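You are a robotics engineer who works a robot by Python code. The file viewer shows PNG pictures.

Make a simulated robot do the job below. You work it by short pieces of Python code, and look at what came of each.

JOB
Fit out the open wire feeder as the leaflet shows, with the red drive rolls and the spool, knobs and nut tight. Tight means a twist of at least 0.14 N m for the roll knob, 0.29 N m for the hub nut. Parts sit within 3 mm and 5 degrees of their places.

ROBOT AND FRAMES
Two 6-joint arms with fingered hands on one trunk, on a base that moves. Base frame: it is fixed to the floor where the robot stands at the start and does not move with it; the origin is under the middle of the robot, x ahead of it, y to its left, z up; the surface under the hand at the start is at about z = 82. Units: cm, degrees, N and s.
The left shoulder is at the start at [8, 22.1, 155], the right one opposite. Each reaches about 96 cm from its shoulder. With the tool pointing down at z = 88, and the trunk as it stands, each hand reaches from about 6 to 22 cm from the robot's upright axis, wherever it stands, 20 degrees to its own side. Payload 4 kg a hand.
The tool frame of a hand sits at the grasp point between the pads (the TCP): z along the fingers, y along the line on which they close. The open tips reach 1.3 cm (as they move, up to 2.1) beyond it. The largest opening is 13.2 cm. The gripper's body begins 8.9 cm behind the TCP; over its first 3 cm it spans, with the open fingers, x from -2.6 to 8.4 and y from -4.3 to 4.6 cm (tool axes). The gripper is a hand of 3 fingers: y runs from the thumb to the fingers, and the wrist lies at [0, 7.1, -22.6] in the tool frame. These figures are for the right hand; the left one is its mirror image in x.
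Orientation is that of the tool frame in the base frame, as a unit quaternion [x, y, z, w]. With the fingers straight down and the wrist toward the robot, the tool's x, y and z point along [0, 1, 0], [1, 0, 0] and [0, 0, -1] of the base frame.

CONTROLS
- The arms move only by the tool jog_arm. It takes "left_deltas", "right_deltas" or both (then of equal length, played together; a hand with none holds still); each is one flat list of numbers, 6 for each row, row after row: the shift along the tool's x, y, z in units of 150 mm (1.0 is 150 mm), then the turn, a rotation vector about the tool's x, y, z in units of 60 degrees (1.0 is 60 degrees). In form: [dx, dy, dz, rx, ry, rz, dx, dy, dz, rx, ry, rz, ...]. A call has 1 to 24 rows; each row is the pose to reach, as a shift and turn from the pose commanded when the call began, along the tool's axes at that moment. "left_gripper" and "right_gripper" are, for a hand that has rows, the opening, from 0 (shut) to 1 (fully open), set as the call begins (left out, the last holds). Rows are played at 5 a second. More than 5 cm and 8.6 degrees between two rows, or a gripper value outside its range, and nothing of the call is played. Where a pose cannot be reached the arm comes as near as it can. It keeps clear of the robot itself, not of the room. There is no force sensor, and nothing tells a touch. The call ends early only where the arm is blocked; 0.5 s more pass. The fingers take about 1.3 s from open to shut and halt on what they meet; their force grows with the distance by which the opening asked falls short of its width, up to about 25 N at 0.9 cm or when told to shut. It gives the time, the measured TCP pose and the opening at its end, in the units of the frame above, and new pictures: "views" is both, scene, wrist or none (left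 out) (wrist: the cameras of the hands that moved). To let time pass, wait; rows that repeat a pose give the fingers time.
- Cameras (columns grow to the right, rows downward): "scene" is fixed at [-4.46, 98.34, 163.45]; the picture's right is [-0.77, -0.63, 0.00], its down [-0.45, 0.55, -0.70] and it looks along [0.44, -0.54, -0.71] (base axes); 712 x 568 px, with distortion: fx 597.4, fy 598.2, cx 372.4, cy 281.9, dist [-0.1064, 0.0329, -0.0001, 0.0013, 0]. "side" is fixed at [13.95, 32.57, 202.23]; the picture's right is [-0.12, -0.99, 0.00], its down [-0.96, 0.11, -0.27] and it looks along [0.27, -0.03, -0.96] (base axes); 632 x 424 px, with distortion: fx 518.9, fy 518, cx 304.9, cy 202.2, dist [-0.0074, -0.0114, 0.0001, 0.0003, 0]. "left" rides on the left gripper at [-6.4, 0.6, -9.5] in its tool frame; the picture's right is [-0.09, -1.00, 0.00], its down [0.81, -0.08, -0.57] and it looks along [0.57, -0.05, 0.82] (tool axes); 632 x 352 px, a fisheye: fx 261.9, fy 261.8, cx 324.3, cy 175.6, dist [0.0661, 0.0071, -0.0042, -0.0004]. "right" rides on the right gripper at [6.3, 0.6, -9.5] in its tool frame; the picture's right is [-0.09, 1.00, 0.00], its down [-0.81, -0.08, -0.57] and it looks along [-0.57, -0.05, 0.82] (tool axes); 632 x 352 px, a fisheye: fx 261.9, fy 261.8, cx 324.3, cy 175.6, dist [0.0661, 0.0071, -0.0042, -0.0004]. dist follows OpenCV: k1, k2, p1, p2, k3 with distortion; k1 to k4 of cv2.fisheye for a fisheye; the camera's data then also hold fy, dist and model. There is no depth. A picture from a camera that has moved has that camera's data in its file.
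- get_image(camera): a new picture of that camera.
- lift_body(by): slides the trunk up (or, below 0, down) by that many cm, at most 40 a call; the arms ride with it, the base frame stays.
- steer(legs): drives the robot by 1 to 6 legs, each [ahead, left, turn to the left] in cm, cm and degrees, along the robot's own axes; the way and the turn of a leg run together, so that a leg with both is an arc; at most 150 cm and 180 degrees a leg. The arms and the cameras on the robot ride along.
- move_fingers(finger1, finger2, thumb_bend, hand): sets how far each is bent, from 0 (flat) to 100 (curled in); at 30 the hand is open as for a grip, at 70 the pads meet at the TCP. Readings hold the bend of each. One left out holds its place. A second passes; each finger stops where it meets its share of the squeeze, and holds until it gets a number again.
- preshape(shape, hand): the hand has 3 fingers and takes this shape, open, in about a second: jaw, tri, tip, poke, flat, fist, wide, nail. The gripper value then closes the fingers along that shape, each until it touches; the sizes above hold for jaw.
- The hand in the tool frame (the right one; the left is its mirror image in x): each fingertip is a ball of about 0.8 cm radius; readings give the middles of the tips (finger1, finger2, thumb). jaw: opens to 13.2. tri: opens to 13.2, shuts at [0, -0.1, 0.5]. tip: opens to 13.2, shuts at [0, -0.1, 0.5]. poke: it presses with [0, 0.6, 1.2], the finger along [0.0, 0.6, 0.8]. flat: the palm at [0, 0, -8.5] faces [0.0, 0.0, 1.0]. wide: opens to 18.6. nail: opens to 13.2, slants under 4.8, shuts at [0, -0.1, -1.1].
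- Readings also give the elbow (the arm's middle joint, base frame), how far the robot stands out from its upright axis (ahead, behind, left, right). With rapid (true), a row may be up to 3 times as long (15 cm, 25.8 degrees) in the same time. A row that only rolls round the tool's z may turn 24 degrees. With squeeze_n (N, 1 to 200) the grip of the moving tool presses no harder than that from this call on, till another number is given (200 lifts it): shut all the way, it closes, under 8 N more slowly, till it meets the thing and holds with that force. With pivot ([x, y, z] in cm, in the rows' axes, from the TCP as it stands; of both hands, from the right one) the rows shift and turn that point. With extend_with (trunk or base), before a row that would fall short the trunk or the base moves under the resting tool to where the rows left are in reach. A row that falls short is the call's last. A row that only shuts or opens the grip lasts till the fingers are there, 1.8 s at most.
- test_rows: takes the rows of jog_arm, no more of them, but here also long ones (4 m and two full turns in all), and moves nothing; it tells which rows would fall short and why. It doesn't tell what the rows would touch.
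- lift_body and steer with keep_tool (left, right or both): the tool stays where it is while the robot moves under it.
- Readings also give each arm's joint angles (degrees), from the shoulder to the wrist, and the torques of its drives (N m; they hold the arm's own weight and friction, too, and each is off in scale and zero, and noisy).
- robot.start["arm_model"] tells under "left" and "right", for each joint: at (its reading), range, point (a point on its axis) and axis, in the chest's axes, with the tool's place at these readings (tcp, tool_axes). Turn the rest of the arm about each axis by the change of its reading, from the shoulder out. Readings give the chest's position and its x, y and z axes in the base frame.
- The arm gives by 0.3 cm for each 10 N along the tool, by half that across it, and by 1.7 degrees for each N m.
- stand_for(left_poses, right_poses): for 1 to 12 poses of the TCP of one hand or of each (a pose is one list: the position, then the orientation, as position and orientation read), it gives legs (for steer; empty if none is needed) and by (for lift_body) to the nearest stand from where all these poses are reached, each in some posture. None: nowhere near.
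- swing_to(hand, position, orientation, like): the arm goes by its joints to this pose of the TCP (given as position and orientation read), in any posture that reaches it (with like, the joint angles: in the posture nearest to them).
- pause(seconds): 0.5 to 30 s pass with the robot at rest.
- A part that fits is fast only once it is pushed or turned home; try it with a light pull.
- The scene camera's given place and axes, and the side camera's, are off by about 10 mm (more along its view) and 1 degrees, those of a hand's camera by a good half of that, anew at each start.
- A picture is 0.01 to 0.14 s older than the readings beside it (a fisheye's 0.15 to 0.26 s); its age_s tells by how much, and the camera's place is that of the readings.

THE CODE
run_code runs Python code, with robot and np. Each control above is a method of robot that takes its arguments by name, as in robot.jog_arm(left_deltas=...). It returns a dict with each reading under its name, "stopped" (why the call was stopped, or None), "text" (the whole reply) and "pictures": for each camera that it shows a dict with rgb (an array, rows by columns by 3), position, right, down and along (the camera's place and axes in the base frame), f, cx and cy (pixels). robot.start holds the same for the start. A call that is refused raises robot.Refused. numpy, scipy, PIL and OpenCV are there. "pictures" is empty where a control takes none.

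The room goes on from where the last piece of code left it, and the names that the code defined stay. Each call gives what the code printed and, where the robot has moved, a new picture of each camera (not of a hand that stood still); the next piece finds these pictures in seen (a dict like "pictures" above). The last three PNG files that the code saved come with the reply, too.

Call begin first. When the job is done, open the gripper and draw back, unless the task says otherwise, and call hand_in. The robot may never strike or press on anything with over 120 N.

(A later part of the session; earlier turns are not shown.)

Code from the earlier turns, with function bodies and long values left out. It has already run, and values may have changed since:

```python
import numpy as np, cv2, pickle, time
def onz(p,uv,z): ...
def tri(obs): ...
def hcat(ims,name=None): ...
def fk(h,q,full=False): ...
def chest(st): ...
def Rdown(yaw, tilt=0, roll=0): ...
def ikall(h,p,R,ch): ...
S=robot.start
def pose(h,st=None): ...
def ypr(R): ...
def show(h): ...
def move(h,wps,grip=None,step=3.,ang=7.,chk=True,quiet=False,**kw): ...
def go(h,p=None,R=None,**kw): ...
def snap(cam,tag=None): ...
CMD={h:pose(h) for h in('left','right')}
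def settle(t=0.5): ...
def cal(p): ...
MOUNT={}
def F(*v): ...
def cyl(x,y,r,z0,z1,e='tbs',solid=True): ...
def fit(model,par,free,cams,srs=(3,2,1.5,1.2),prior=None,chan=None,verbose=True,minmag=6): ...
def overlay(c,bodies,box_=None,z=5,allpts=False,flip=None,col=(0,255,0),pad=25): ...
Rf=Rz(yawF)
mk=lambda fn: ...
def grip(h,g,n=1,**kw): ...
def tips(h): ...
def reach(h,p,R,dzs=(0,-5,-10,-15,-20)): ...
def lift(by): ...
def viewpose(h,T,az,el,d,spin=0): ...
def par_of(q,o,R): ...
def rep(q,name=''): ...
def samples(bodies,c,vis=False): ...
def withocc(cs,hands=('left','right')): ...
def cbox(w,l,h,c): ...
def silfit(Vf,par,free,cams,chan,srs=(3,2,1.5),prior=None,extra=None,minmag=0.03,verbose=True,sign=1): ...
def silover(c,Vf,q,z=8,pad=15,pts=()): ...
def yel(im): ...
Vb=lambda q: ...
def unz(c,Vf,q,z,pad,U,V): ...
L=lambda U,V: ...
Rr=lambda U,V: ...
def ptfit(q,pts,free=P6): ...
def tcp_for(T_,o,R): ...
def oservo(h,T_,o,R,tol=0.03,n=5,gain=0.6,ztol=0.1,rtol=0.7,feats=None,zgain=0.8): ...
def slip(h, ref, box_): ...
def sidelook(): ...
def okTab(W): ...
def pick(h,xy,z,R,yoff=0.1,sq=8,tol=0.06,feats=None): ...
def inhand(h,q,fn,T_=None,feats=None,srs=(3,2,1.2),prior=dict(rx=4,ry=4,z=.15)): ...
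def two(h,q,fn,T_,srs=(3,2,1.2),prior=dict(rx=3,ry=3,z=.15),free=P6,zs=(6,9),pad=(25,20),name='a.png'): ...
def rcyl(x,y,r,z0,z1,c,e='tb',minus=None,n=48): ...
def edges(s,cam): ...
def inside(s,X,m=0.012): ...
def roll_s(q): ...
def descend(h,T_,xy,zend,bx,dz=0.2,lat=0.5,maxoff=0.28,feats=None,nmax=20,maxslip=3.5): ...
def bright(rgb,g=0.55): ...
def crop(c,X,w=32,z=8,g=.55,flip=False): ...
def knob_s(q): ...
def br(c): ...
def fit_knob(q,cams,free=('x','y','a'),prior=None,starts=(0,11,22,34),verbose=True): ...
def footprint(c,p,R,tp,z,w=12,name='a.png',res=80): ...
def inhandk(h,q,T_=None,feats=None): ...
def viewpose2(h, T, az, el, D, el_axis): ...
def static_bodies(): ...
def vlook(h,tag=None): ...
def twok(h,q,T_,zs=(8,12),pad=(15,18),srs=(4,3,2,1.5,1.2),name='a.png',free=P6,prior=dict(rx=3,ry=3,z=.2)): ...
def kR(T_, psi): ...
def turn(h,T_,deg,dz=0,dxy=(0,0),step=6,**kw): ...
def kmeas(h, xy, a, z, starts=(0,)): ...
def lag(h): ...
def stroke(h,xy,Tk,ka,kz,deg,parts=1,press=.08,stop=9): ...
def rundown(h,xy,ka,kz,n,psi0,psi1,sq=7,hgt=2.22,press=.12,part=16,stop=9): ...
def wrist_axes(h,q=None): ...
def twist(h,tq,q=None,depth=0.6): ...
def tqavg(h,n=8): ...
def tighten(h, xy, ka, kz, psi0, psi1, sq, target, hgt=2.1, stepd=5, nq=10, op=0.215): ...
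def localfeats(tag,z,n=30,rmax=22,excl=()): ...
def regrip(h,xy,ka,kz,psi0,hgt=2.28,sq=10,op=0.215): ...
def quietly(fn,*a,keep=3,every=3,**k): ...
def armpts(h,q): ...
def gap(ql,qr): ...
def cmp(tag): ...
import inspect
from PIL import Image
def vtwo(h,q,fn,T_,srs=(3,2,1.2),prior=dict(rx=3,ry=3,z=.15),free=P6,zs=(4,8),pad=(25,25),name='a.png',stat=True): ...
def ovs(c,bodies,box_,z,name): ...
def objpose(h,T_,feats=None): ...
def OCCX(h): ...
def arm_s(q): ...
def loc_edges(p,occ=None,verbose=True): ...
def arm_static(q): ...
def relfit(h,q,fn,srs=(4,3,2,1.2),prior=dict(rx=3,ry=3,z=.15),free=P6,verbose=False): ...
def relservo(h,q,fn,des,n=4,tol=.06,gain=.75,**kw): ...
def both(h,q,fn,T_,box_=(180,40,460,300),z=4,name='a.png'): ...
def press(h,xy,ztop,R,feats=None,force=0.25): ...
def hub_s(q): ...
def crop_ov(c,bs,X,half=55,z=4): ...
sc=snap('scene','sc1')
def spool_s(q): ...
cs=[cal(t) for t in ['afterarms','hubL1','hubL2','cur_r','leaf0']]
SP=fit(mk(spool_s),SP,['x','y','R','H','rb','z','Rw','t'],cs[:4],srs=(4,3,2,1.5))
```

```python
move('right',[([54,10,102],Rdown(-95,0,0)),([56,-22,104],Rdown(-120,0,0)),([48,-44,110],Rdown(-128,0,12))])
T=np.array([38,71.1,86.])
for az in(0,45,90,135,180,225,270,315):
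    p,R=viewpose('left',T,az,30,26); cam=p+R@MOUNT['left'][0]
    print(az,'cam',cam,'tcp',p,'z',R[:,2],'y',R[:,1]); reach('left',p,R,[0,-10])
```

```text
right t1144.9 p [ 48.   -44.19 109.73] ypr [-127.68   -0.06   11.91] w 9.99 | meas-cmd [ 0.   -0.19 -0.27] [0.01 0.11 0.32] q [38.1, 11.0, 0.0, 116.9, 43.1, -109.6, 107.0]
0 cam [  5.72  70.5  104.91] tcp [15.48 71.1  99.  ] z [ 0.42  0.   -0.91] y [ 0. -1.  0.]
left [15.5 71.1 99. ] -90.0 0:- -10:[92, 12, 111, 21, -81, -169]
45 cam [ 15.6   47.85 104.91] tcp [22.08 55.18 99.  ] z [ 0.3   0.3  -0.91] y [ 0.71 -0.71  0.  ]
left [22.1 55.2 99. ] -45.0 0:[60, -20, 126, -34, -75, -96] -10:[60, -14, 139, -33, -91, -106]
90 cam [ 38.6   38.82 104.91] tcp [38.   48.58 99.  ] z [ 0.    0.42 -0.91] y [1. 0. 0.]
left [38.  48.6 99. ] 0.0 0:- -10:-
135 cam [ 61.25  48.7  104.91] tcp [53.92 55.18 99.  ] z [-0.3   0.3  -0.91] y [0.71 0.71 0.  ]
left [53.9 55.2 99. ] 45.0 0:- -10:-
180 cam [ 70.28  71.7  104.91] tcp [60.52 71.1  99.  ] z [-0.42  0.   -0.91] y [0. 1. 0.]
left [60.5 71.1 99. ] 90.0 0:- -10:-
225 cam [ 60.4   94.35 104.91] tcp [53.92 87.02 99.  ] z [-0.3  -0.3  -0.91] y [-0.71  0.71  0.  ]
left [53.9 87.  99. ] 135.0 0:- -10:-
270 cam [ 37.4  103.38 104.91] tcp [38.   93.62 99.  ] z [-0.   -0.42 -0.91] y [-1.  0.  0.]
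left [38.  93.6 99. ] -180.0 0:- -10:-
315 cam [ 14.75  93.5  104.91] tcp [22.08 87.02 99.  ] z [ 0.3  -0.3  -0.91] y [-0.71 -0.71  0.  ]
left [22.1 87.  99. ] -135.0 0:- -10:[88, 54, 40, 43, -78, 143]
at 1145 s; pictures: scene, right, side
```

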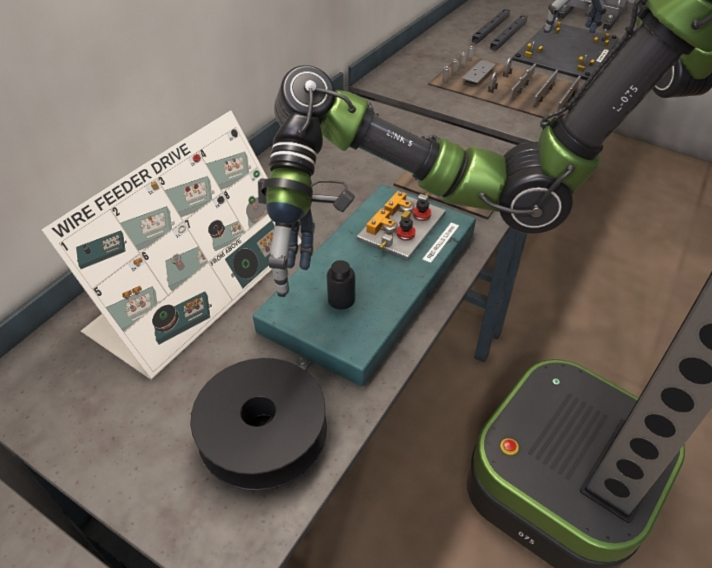

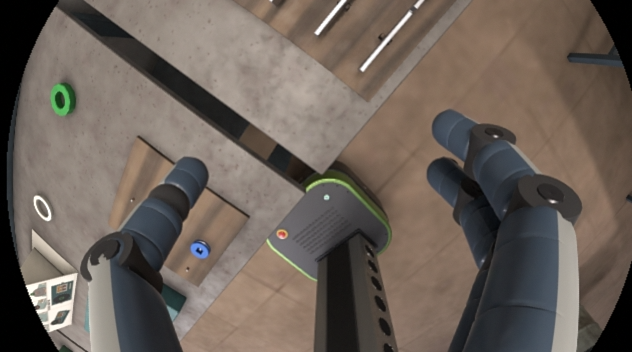

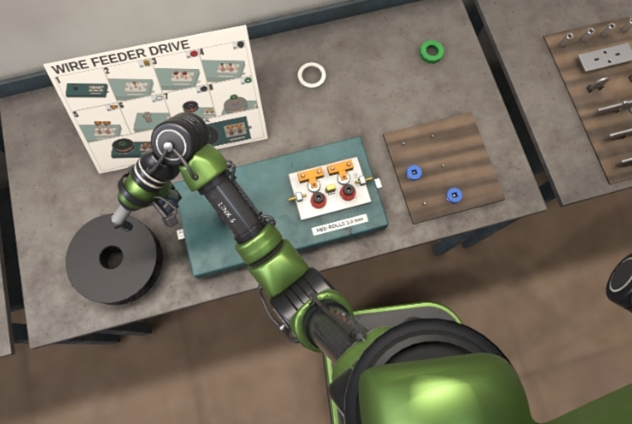

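```python
def boxd(P,c,R,half):
    d=np.abs((P-c)@R)-half; return np.linalg.norm(np.maximum(d,0),axis=-1)+np.minimum(d.max(-1),0)
LQ=np.array([[61,77.4,82],[65,35.8,82],[80,37.2,107],[75,78.7,108]])
_u,_v=np.meshgrid(np.linspace(0,1,30),np.linspace(0,1,22)); _u=_u.ravel()[:,None]; _v=_v.ravel()[:,None]
LEAF=(LQ[0]*(1-_u)+LQ[1]*_u)*(1-_v)+(LQ[3]*(1-_u)+LQ[2]*_u)*_v
ENV={'table':(F(24,0,-9.1),Rf,np.array([39.5,200,3])),'feeder':(F(0,12.5,-3.7),Rf,np.array([12,24.5,2.5])),'parts':(F(0,0,1.5),Rf,np.array([5.6,10,2.4])),
     'hub':(np.array([44.94,44.28,91]),Rf,np.array([2.5,2.5,4])),'spool':(np.array([38,71.1,86]),Rf,np.array([10,10,3.3])),'tools':(np.array([70,-75,85]),Rf,np.array([26,35,5]))}
def envd(P,rad):
    out={k:(boxd(P,*v)-rad).min() for k,v in ENV.items()}
    out['leaf']=(np.linalg.norm(P[:,None]-LEAF[None],axis=-1).min(1)-rad).min(); return out
def links(h,q,ch):
    p,R,pts=fk(h,q,True); P=[pts[1],pts[3],pts[5],pts[6],p+R@[0,0,-10]]; rr=[(7,7),(7,5),(5,4.5),(4.5,4.6)]
    out=[];rad=[]
    for a,b,r in zip(P[:-1],P[1:],rr):
        for f in np.linspace(0,1,10): out.append(a+(b-a)*f); rad.append(r[0]+(r[1]-r[0])*min(1,f*2.5))
    out.append(p+R@MOUNT[h][0]); rad.append(2.6)
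    return ch[0]+np.array(out)@ch[1].T,np.array(rad)
def clear(h,p,R,ch=None,dz=0,q0=None,pr=True):
    ch=ch or chest(S); ch=(ch[0]+[0,0,dz],ch[1]); qs=[q for q in ikall(h,np.array(p,float),R,ch) if q[5]<0]
    if not qs:
        if pr: print(h,np.round(p,1),ypr(R).round(),dz,'unreachable')
        return None
    qq=qs[0]; P,rad=links(h,qq,ch); d=envd(P,rad); k=min(d,key=d.get)
    if pr: print(h,np.round(p,1),ypr(R).round(),dz,np.round(qq[[0,1,3,4,5,6]]).astype(int).tolist(),'elbow',P[9].round(),'min',k,round(d[k],1))
    return qq,d[k]
for dz in(-18,-21,-24):
    for psi in(-135,-145,-155):
        clear('left',[80.7,23.6,83.6],Rdown(psi,0,0),dz=dz)
clear('left',[80.7,23.6,92],Rdown(-145,0,0),dz=-21)
for psi in(-100,-120,-135):
    clear('left',[44.9,44.3,98],Rdown(psi,0,0),dz=-21);clear('left',[44.9,44.3,88.5],Rdown(psi,0,0),dz=-21)
    clear('left',[44.9,44.3,98],Rdown(psi,0,0),dz=-5);clear('left',[44.9,44.3,88.5],Rdown(psi,0,0),dz=-5)
```

```text
left [80.7 23.6 83.6] [-135.    0.    0.] -18 unreachable
left [80.7 23.6 83.6] [-145.    0.    0.] -18 [-2, 61, 17, -31, -49, -128] elbow [ 42.  21. 117.] min leaf 6.5
left [80.7 23.6 83.6] [-155.    0.    0.] -18 [-1, 55, 28, -22, -49, -144] elbow [ 41.  21. 114.] min leaf 6.4
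left [80.7 23.6 83.6] [-135.    0.    0.] -21 [-3, 61, 23, -34, -59, -121] elbow [ 42.  20. 114.] min leaf 7.0
left [80.7 23.6 83.6] [-145.    0.    0.] -21 [-2, 56, 32, -27, -57, -134] elbow [ 41.  21. 111.] min leaf 6.5
left [80.7 23.6 83.6] [-155.    0.    0.] -21 [-1, 53, 37, -20, -55, -148] elbow [ 40.  21. 110.] min leaf 6.4
left [80.7 23.6 83.6] [-135.    0.    0.] -24 [-3, 58, 33, -32, -65, -125] elbow [ 41.  20. 109.] min leaf 7.0
left [80.7 23.6 83.6] [-145.    0.    0.] -24 [-2, 55, 39, -26, -63, -137] elbow [ 41.  21. 108.] min leaf 6.5
left [80.7 23.6 83.6] [-155.    0.    0.] -24 [-1, 53, 43, -19, -60, -150] elbow [ 40.  21. 106.] min leaf 6.4
left [80.7 23.6 92. ] [-145.    0.    0.] -21 [-2, 55, 47, -24, -70, -141] elbow [ 41.  21. 111.] min leaf 5.8
left [44.9 44.3 98. ] [-100.    0.    0.] -21 [23, 19, 125, -36, -115, -148] elbow [23. 28. 95.] min feeder 8.2
left [44.9 44.3 88.5] [-100.    0.    0.] -21 [23, 10, 119, -33, -102, -138] elbow [17. 26. 93.] min hub -1.1
left [44.9 44.3 98. ] [-100.    0.    0.] -5 [23, 5, 113, -33, -93, -132] elbow [ 14.  25. 108.] min hub 8.4
left [44.9 44.3 88.5] [-100.    0.    0.] -5 [23, 2, 100, -33, -79, -124] elbow [ 12.  24. 108.] min hub -1.1
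left [44.9 44.3 98. ] [-120.    0.    0.] -21 [26, 18, 128, -23, -110, -160] elbow [21. 28. 94.] min hub 8.4
left [44.9 44.3 88.5] [-120.    0.    0.] -21 [26, 7, 122, -21, -94, -154] elbow [15. 26. 92.] min hub -1.1
left [44.9 44.3 98. ] [-120.    0.    0.] -5 [26, 2, 116, -21, -84, -150] elbow [ 13.  24. 108.] min hub 8.4
left [44.9 44.3 88.5] [-120.    0.    0.] -5 [26, -1, 103, -23, -69, -144] elbow [ 11.  23. 107.] min hub -1.1
left [44.9 44.3 98. ] [-135.    0.    0.] -21 [28, 17, 130, -11, -107, -170] elbow [20. 29. 94.] min hub 8.4
left [44.9 44.3 88.5] [-135.    0.    0.] -21 [28, 6, 123, -11, -91, -167] elbow [15. 26. 92.] min hub -1.1
left [44.9 44.3 98. ] [-135.    0.    0.] -5 [28, 1, 117, -11, -80, -165] elbow [ 12.  24. 108.] min hub 8.4
left [44.9 44.3 88.5] [-135.    0.    0.] -5 [28, -2, 105, -12, -64, -162] elbow [ 10.  23. 107.] min hub -1.1
at 1145 s; pictures: none, as the robot has not moved
```

```python
move('right',[([52,-44,118],Rdown(-128,0,30)),([55,-44,128],Rdown(-125,0,45))]); 
move('left',[([48,46,110],Rdown(-85,16,0)),([56,30,114],Rdown(-120,12,-12)),([62,24,117],Rdown(-140,8,-16))]); 
print(clear('right',CMD['right'][0]+[0,0,-21],CMD['right'][1],dz=-21),clear('left',CMD['left'][0]+[0,0,-21],CMD['left'][1],dz=-21))
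```

```text
right t1146.8 p [ 54.99 -44.1  127.77] ypr [-125.07   -0.12   44.93] w 9.99 | meas-cmd [-0.01 -0.1  -0.23] [-0.06  0.12 -0.07] q [32.3, 18.1, 0.0, 133.5, 39.0, -101.8, 101.8]
left t1150.4 p [ 61.68  24.24 117.22] ypr [-139.64    8.05  -15.89] w 6.06 | meas-cmd [-0.32  0.24  0.22] [-0.05 -0.11  0.35] q [-10.2, 29.4, 0.0, 99.9, -45.5, -99.6, -154.7]
right [ 55. -44. 107.] [-125.    0.   45.] -21 [32, 19, 133, 38, -102, 102] elbow [ 21. -30.  95.] min tools 15.4
left [62. 24. 96.] [-140.    8.  -16.] -21 [-10, 30, 98, -45, -99, -154] elbow [30. 18. 98.] min feeder 6.7
(array([  31.53,   18.65,    0.  ,  132.99,   38.37, -101.69,  102.11]), np.float64(15.441884963717435)) (array([ -10.25,   29.85,    0.  ,   98.15,  -45.26,  -98.67, -153.98]), np.float64(6.741512079096774))
at 1150 s; pictures: scene, right, left, side
```

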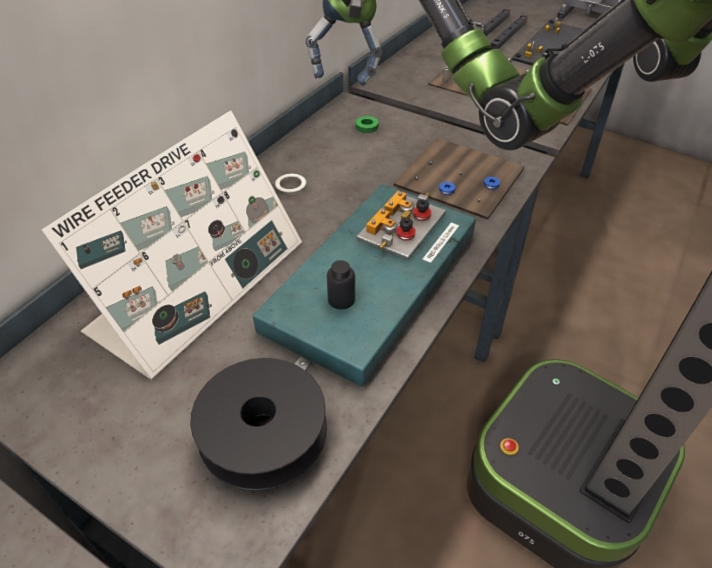

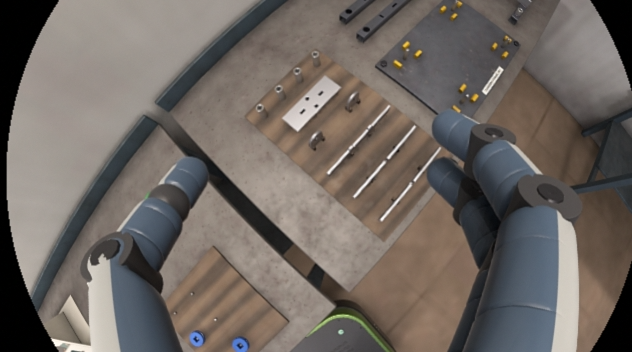

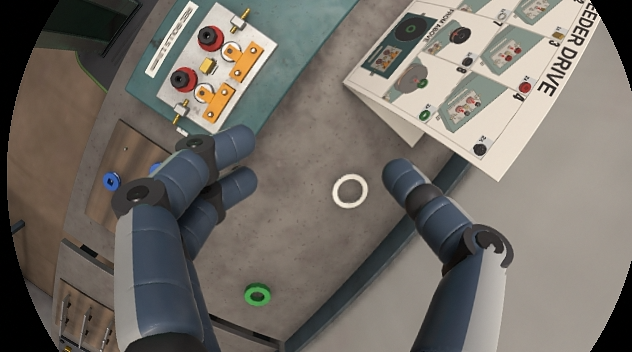

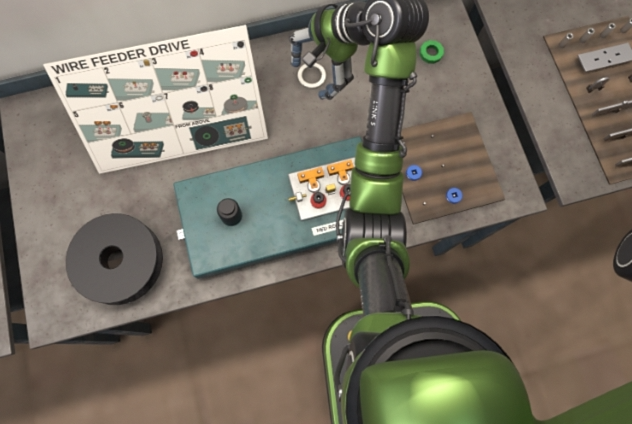

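```python
settle(); snap('left','ring0')
lift(-11)
move('left',[([70,22,105],Rdown(-143,5,-10))],grip=0.75); settle(); snap('left','ring1')
lift(-10); snap('left','ring2')
c0=cal('ring0'); c1=cal('ring1'); c2=cal('ring2')
Image.fromarray(np.asarray(c1['rgb'])).resize((1264,704),Image.LANCZOS).save('a.png')
print(onz(c0,np.array([[350,190],[258,293],[343,81],[413,147]]),82.3))
```

```text
None [0.29, -0.11, 138.94] [-64.3, 19.7]
left t1153.3 p [ 61.83  24.14 106.41] ypr [-139.89    7.97  -16.01] w 6.06 | meas-cmd [-0.17  0.14  0.41] [-0.01  0.03  0.11] q [-10.3, 29.5, 0.0, 99.8, -45.6, -99.6, -154.7]
right t1153.3 p [ 54.91 -44.06 116.69] ypr [-124.93   -0.06   44.92] w 9.99 | meas-cmd [-0.09 -0.06 -0.31] [0.   0.1  0.07] q [32.3, 18.1, 0.0, 133.5, 39.0, -101.8, 101.8]
left t1155.2 p [ 69.89  22.31 105.19] ypr [-142.98    4.85   -9.85] w 9.86 | meas-cmd [-0.11  0.31  0.19] [-0.21  0.03  0.01] q [-8.2, 38.4, 0.0, 83.7, -36.4, -91.5, -149.1]
None [0.43, -0.1, 129.12] [-54.3, 29.7]
left t1158.0 p [69.82 22.39 95.2 ] ypr [-142.98    4.85   -9.85] w 9.86 | meas-cmd [-0.18  0.39  0.2 ] [-0.21  0.03  0.01] q [-8.2, 38.4, 0.0, 83.6, -36.4, -91.5, -149.1]
right t1158.0 p [ 54.9  -44.11 106.76] ypr [-125.     -0.03   44.86] w 9.99 | meas-cmd [-0.1  -0.11 -0.24] [ 0.06  0.13 -0.  ] q [32.3, 18.1, 0.0, 133.6, 39.0, -101.8, 101.9]
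[[ 81.13  21.05  82.3 ]
 [ 84.23 -11.13  82.3 ]
 [ 65.04  34.29  82.3 ]
 [ 84.2   36.1   82.3 ]]
at 1158 s; pictures: scene, right, left, side, a.png
```

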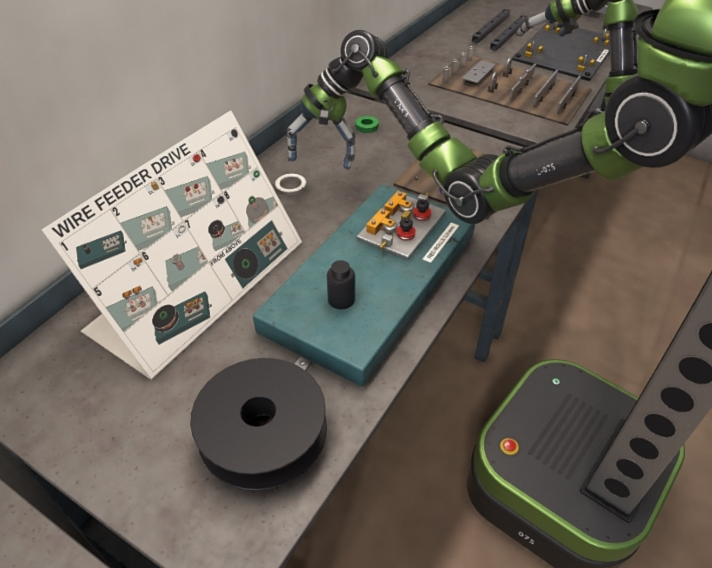

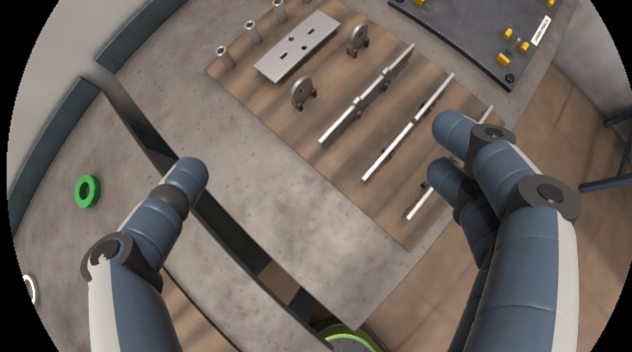

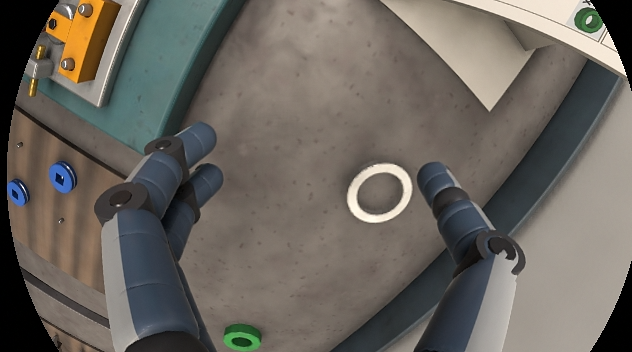

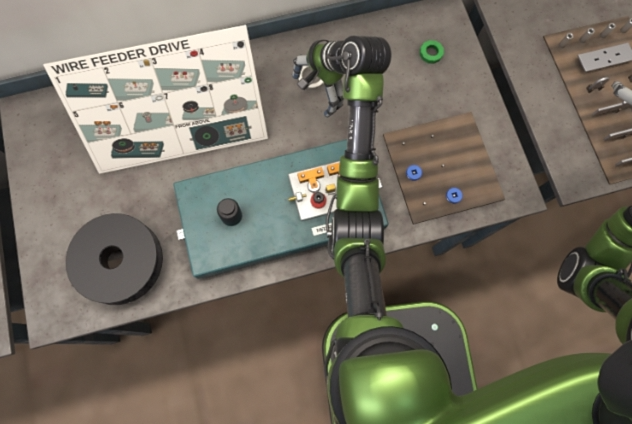

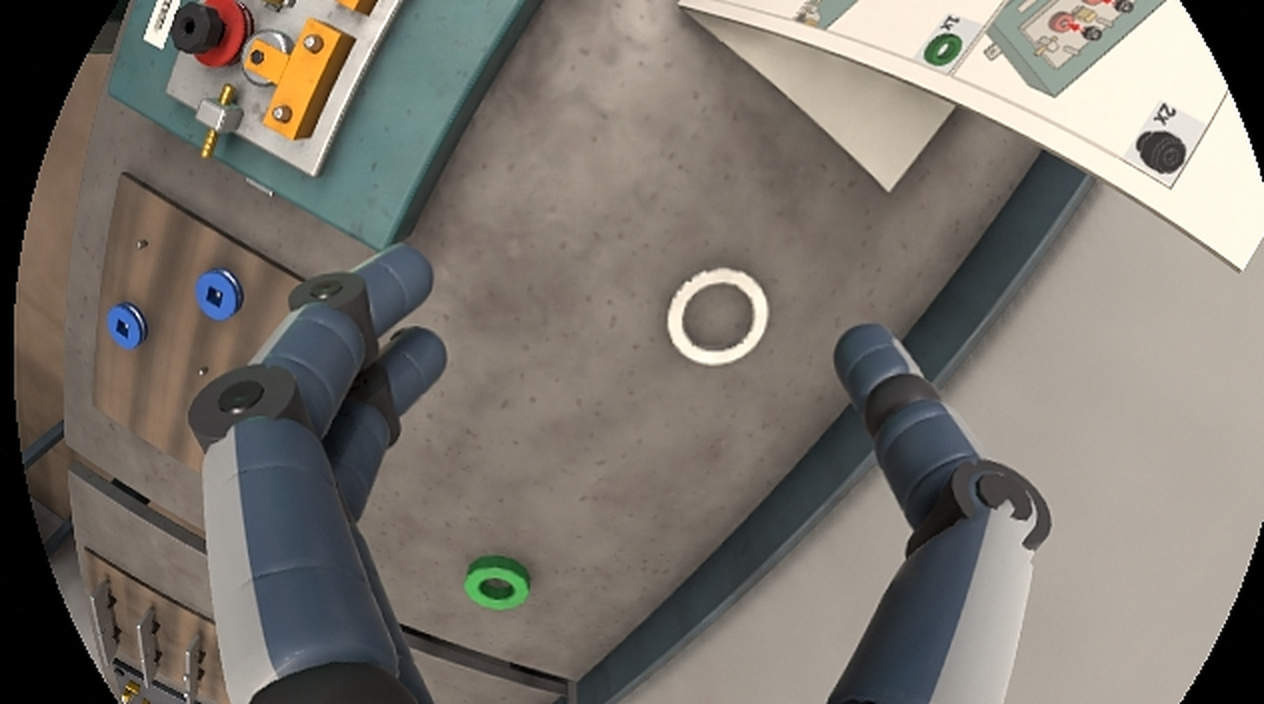

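```python
RR=Rdown(-147,0,0)
move('left',[([77,21,91],Rdown(-146,2,-4))]); settle(); snap('left','ring3')
move('left',[([81.1,20.7,87.5],RR)],step=2); settle(); snap('left','ring4')
def ring_s(q): return [cyl(0,0,q['R'],0,q['h'],'tbs'),cyl(0,0,q['r'],0,q['h'],'t',False)]
cs=[cal('ring%d'%i) for i in range(1,5)]
RG=dict(x=81.1,y=21.05,z=81.95,a=0,R=3.6,r=2.65,h=.6)
RG=fit(mk(ring_s),RG,['x','y','z','R','r'],cs,srs=(5,4,3,2,1.5))
RG=fit(mk(ring_s),RG,['x','y','z','R','r','h'],cs,srs=(2,1.5))
hcat([crop_ov(c,mk(ring_s)(RG),[RG['x'],RG['y'],82.3],half=hf,z=zz) for c,hf,zz in zip(cs[1:],(42,56,70),(10,7.5,6)) if zz!=7.5],'a.png')
hcat([crop_ov(c,[],[RG['x'],RG['y'],82.3],half=hf,z=zz) for c,hf,zz in zip(cs[1:],(42,56,70),(10,7.5,6)) if zz!=7.5],'b.png')
```

```text
left t1159.1 p [76.84 21.34 91.4 ] ypr [-145.92    1.95   -4.15] w 9.86 | meas-cmd [-0.16  0.34  0.4 ] [0.1  0.12 0.09] q [-5.8, 46.3, 0.0, 63.3, -28.7, -78.2, -143.7]
left t1160.8 p [80.88 20.91 87.95] ypr [-146.87    0.15   -0.21] w 9.86 | meas-cmd [-0.22  0.21  0.45] [ 0.26 -0.01  0.13] q [-4.2, 53.5, 0.0, 44.3, -25.4, -66.1, -138.9]
fit n 332 med 0.24 x=80.835(0.010) y=21.227(0.009) z=82.352(0.025) R=3.570(0.007) r=2.561(0.006)
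fit n 355 med 0.21 x=80.836(0.009) y=21.221(0.008) z=82.959(0.034) R=3.576(0.006) r=2.563(0.006) h=-0.019(0.031)
Traceback (most recent call last):
  File "code114", line 10, in <module>
    hcat([crop_ov(c,[],[RG['x'],RG['y'],82.3],half=hf,z=zz) for c,hf,zz in zip(cs[1:],(42,56,70),(10,7.5,6)) if zz!=7.5],'b.png')
          ~~~~~~~^^^^^^^^^^^^^^^^^^^^^^^^^^^^^^^^^^^^^^^^^^
  File "code105", line 4, in crop_ov
    return overlay(br(c),bs,box_=(x0,y0,x0+2*half,y0+2*half),z=z,flip=False)
ValueError: need at least one array to concatenate
at 1161 s; pictures: scene, left, side, a.png
```

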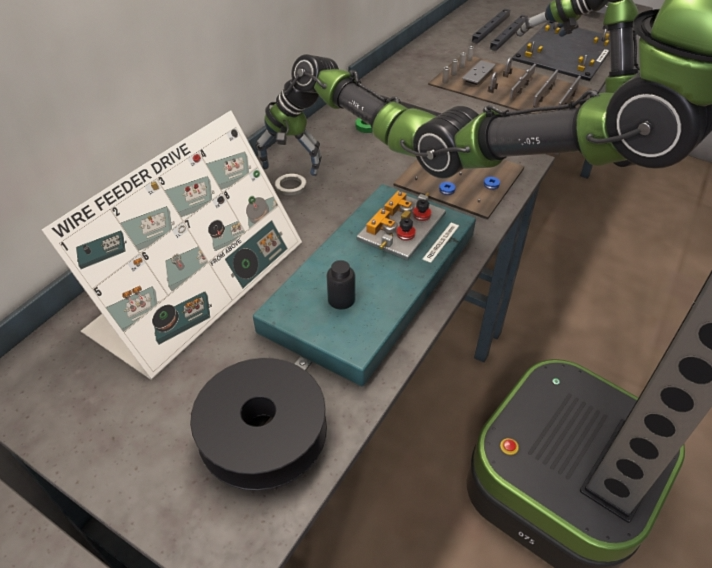

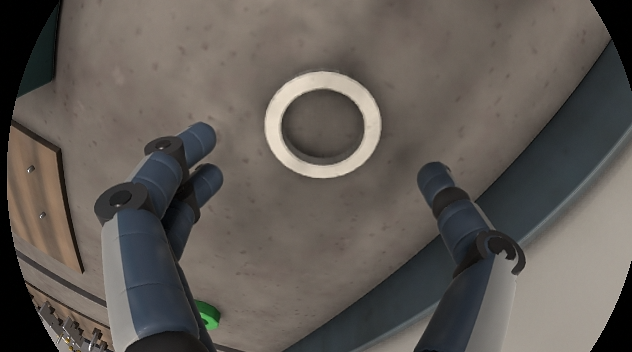

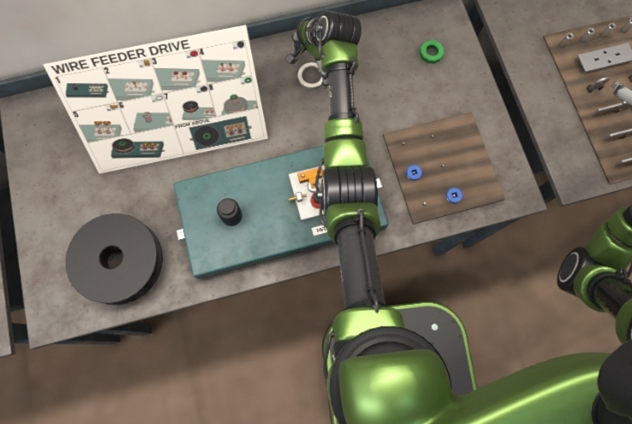

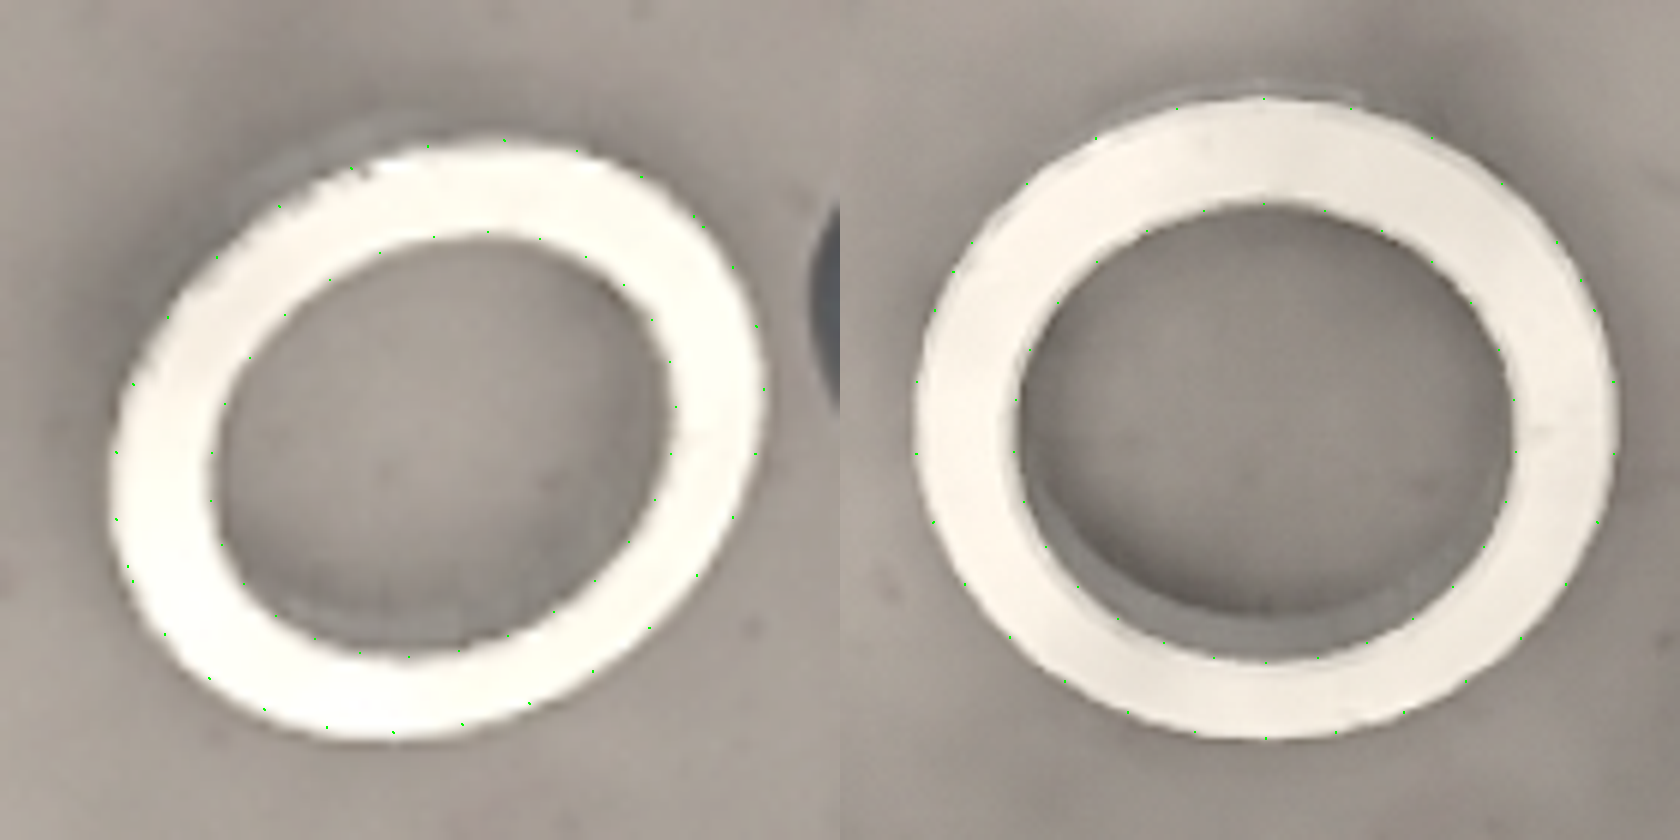

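```python
RG.update(z=81.95,h=1.0,rx=0,ry=0)
def ring_s(q):
    a=cyl(0,0,q['R'],0,q['h'],'t'); b=cyl(0,0,q['r'],0,q['h'],'t',False); a['n']=b['n']=64; return [a,b]
kw=dict(free=['x','y','z'],prior=None)
go('left',CMD['left'][0]+[0,0,-2.2],step=1,grip=0.68); settle()
RG,T_,cc=relservo('left',RG,ring_s,(0,0.05,3.2),n=2,tol=.12,**kw)
go('left',CMD['left'][0]+[0,0,-1.0],step=.6,quiet=True); settle()
RG,T_,cc=relservo('left',RG,ring_s,(0,0.05,1.85),n=3,tol=.08,**kw)
RG2,T2,cc=relfit('left',RG,ring_s,free=['x','y','z','rx','ry'],verbose=True); print(T2); tips('left'); show('left')
hcat([overlay(cc[0],mk(ring_s)(RG2),z=5,pad=50)],'a.png')
```

```text
left t1162.5 p [81.1  20.96 85.39] ypr [-146.87    0.      0.  ] w 8.98 | meas-cmd [0.   0.26 0.09] [-0.    0.    0.13] q [-4.2, 54.0, 0.0, 39.5, -26.1, -62.1, -136.8]
  rs 0 in tool [-0.28 -0.06  3.51] yaw -56.98 world [80.87 21.18 82.06]
  rs 1 in tool [-0.07 -0.02  3.39] yaw -56.92 world [80.89 21.34 82.04]
  rs 2 in tool [-0.02 -0.04  3.27] yaw -56.96 world [80.87 21.26 81.95]
  rs 0 in tool [-0.02  0.02  2.3 ] yaw -56.88 world [80.86 21.34 82.11]
  rs 1 in tool [ 0.06 -0.01  1.9 ] yaw -56.98 world [80.88 21.35 82.06]
fit n 130 med 0.12 x=80.886(0.007) y=21.343(0.009) z=82.049(0.014) rx=-0.275(0.202) ry=-0.048(0.202)
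(array([ 0.07, -0.01,  1.92]), array([[ 0.54, -0.84, -0.  ],
       [-0.84, -0.54, -0.  ],
       [-0.  ,  0.  , -1.  ]]))
left jaw w 9.06 bend [43.0, 43.0, 42.0] tips [[-1.16, 5.38, 0.48], [1.16, 5.3, 0.56], [0.06, -5.4, 0.5]]
left t1168.2 p [80.9  21.3  83.96] ypr [-146.87    0.      0.  ] w 9.06 | meas-cmd [-0.18  0.28  0.37] [-0.    0.    0.13] q [-3.9, 53.8, 0.0, 37.0, -26.6, -59.7, -135.8]
at 1168 s; pictures: scene, left, side, a.png
```

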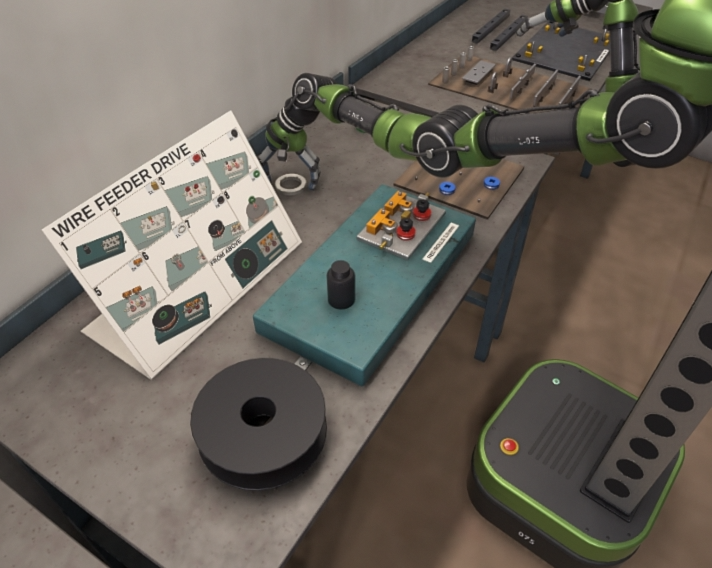

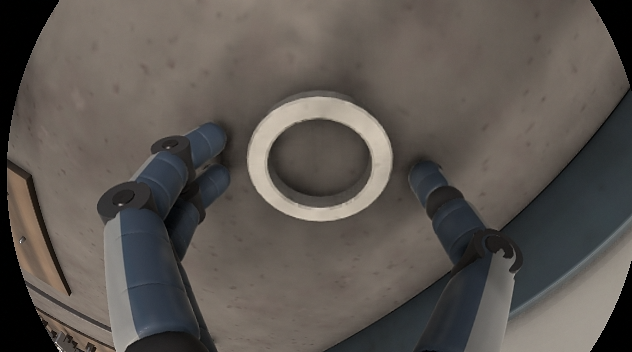

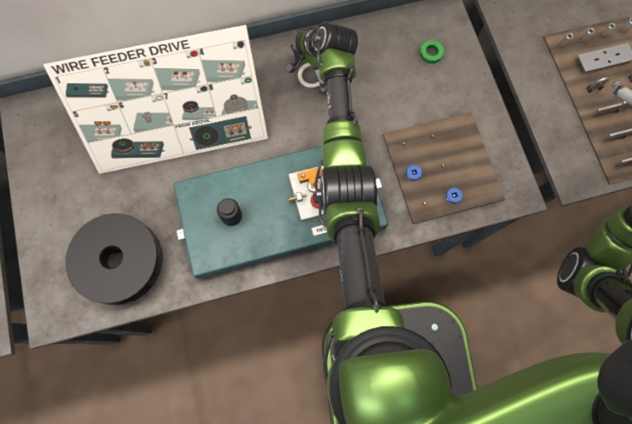

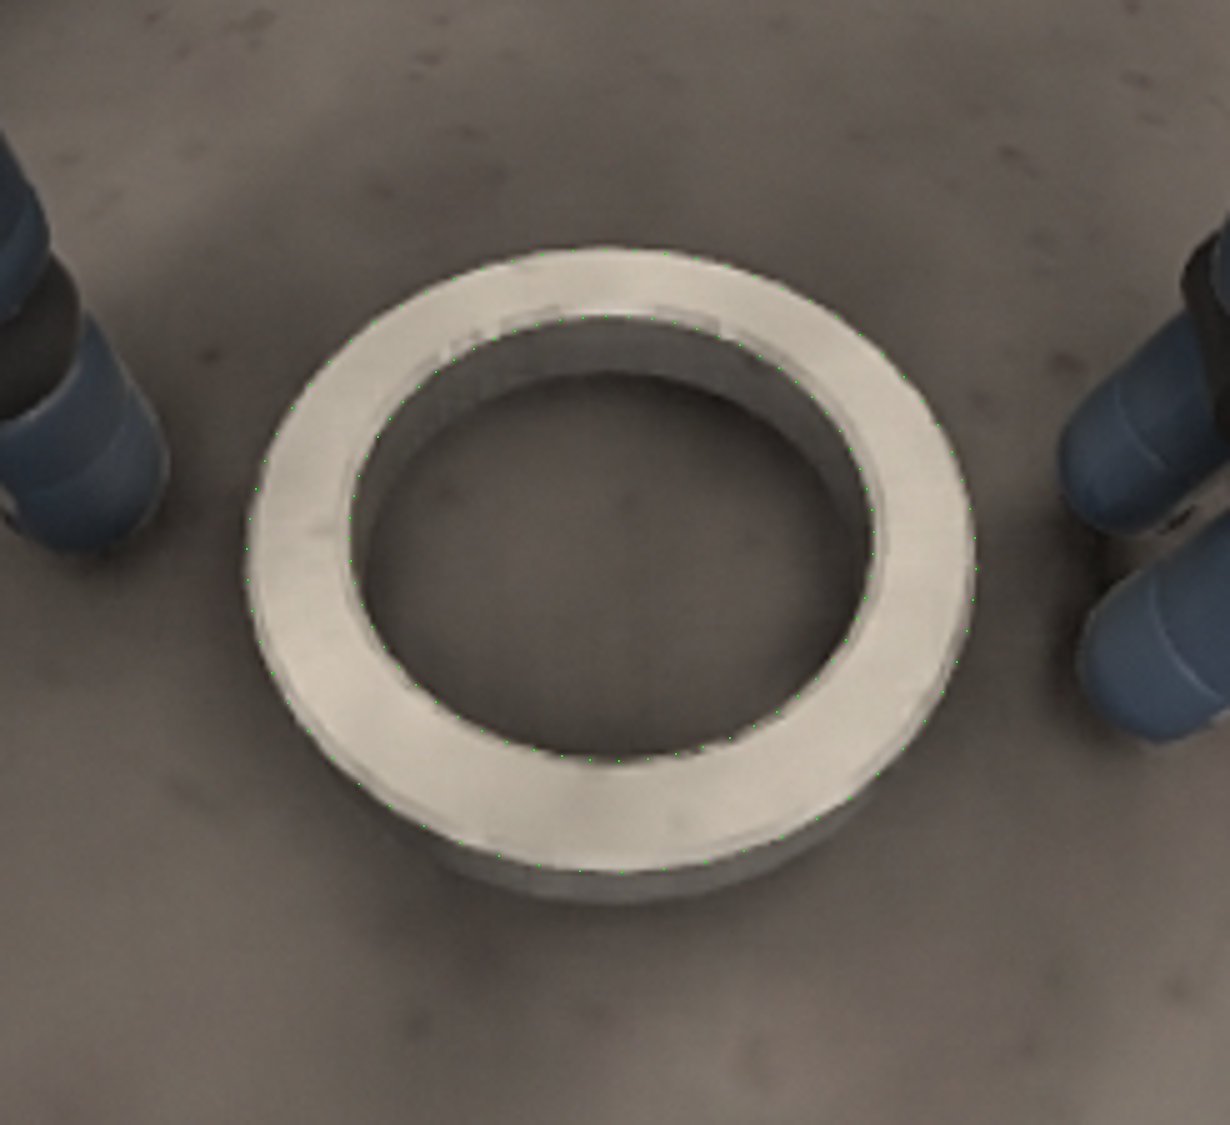

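```python
zc0=CMD['left'][0][2]; zt0=1.9
for i in range(6):
    go('left',CMD['left'][0]+[0,0,-.15],quiet=True,chk=False); settle()
    RG,T_,cc=relfit('left',RG,ring_s,**kw); give=(zc0-CMD['left'][0][2])-(zt0-T_[0][2])
    print(T_[0],'give %.2f'%give,S['left_joint torques'][1],S['left_joint torques'][3],S['left_fingertips'])
    if give>0.15 or T_[0][2]<1.35: break
```

```text
[-0.   -0.01  1.78] give 0.03 23.23 8.12 [[-1.16, 5.38, 0.48], [1.16, 5.3, 0.56], [0.06, -5.4, 0.5]]
[0.   0.   1.59] give -0.01 23.62 8.05 [[-1.16, 5.38, 0.48], [1.16, 5.3, 0.56], [0.06, -5.4, 0.5]]
[-0.06  0.01  1.46] give 0.01 23.59 8.51 [[-1.16, 5.38, 0.48], [1.16, 5.3, 0.56], [0.06, -5.4, 0.5]]
[-0.01 -0.    1.42] give 0.12 21.99 7.0 [[-1.16, 5.38, 0.48], [1.22, 5.32, 0.44], [0.06, -5.4, 0.5]]
[ 0.   -0.02  1.38] give 0.23 20.78 6.45 [[-1.16, 5.38, 0.48], [1.22, 5.32, 0.44], [0.04, -5.46, 0.33]]
at 1173 s; pictures: scene, left, side
```

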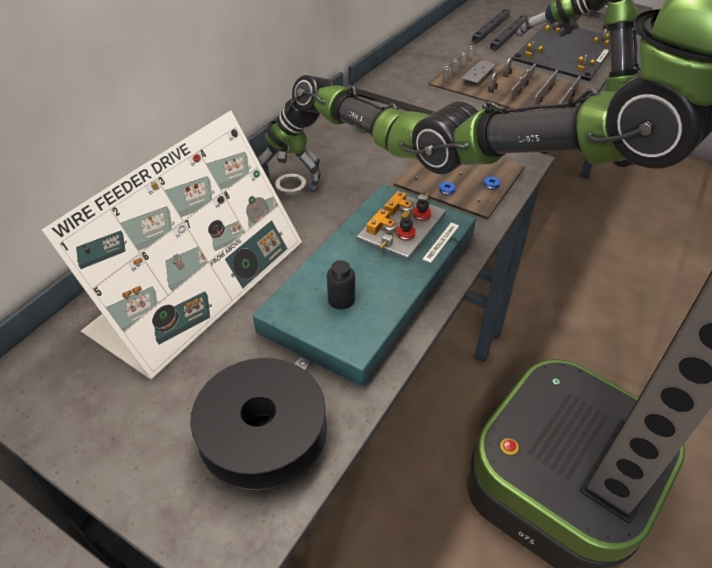

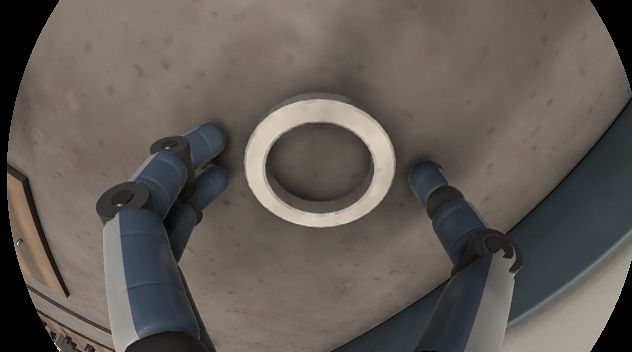

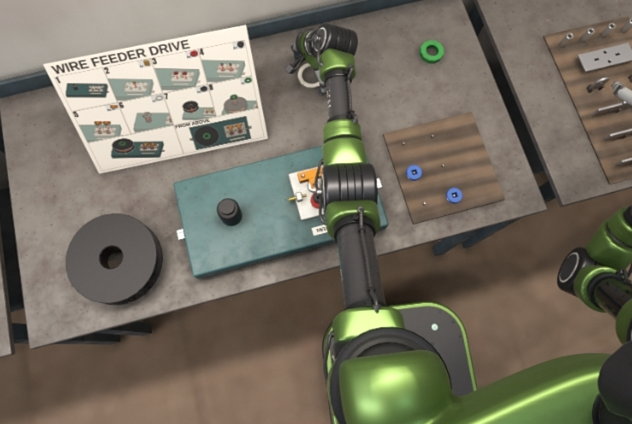

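```python
go('left',CMD['left'][0]+[0,0,.31],quiet=True,chk=False); settle()
RG,T_,cc=relfit('left',RG,ring_s,**kw); print(T_[0])
grip('left',0.0,n=1,squeeze_n=6); settle(1.0); tips('left')
RG,T_,cc=relfit('left',RG,ring_s,free=['x','y','z','rx','ry'],verbose=True); print(T_[0],T_[1][:,2])
go('left',CMD['left'][0]+[0,0,1.6],step=.5); settle()
def carry(h,q,T_): 
    p,R=pose(h); return par_of(q,p+R@T_[0],R@T_[1])
RG=carry('left',RG,T_)
RG,TR,cc=relfit('left',RG,ring_s,free=['x','y','z','rx','ry'],verbose=True); print(TR[0],TR[1][:,2]); tips('left')
hcat([overlay(cc[0],mk(ring_s)(RG),z=5,pad=50)],'a.png')
```

```text
[-0.04  0.05  1.46]
left jaw w 6.46 bend [51.0, 51.0, 50.0] tips [[-1.25, 3.85, 0.47], [1.15, 3.89, 0.53], [0.03, -4.28, 0.33]]
fit n 123 med 0.11 x=81.072(0.008) y=21.360(0.010) z=82.064(0.017) rx=-0.016(0.216) ry=-0.398(0.198)
[-0.01 -0.07  1.44] [-0.    0.01 -1.  ]
left t1178.5 p [81.03 21.31 84.97] ypr [-146.87    0.      0.  ] w 6.46 | meas-cmd [-0.05  0.29  0.22] [-0.    0.    0.13] q [-3.9, 53.7, 0.0, 39.2, -26.1, -61.5, -136.8]
fit n 123 med 0.11 x=81.023(0.008) y=21.226(0.010) z=83.632(0.016) rx=0.100(0.208) ry=-0.460(0.192)
[-0.01 -0.06  1.44] [-0.    0.01 -1.  ]
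left jaw w 6.46 bend [51.0, 51.0, 50.0] tips [[-1.25, 3.85, 0.47], [1.23, 3.89, 0.61], [0.03, -4.28, 0.33]]
at 1179 s; pictures: scene, left, side, a.png
```

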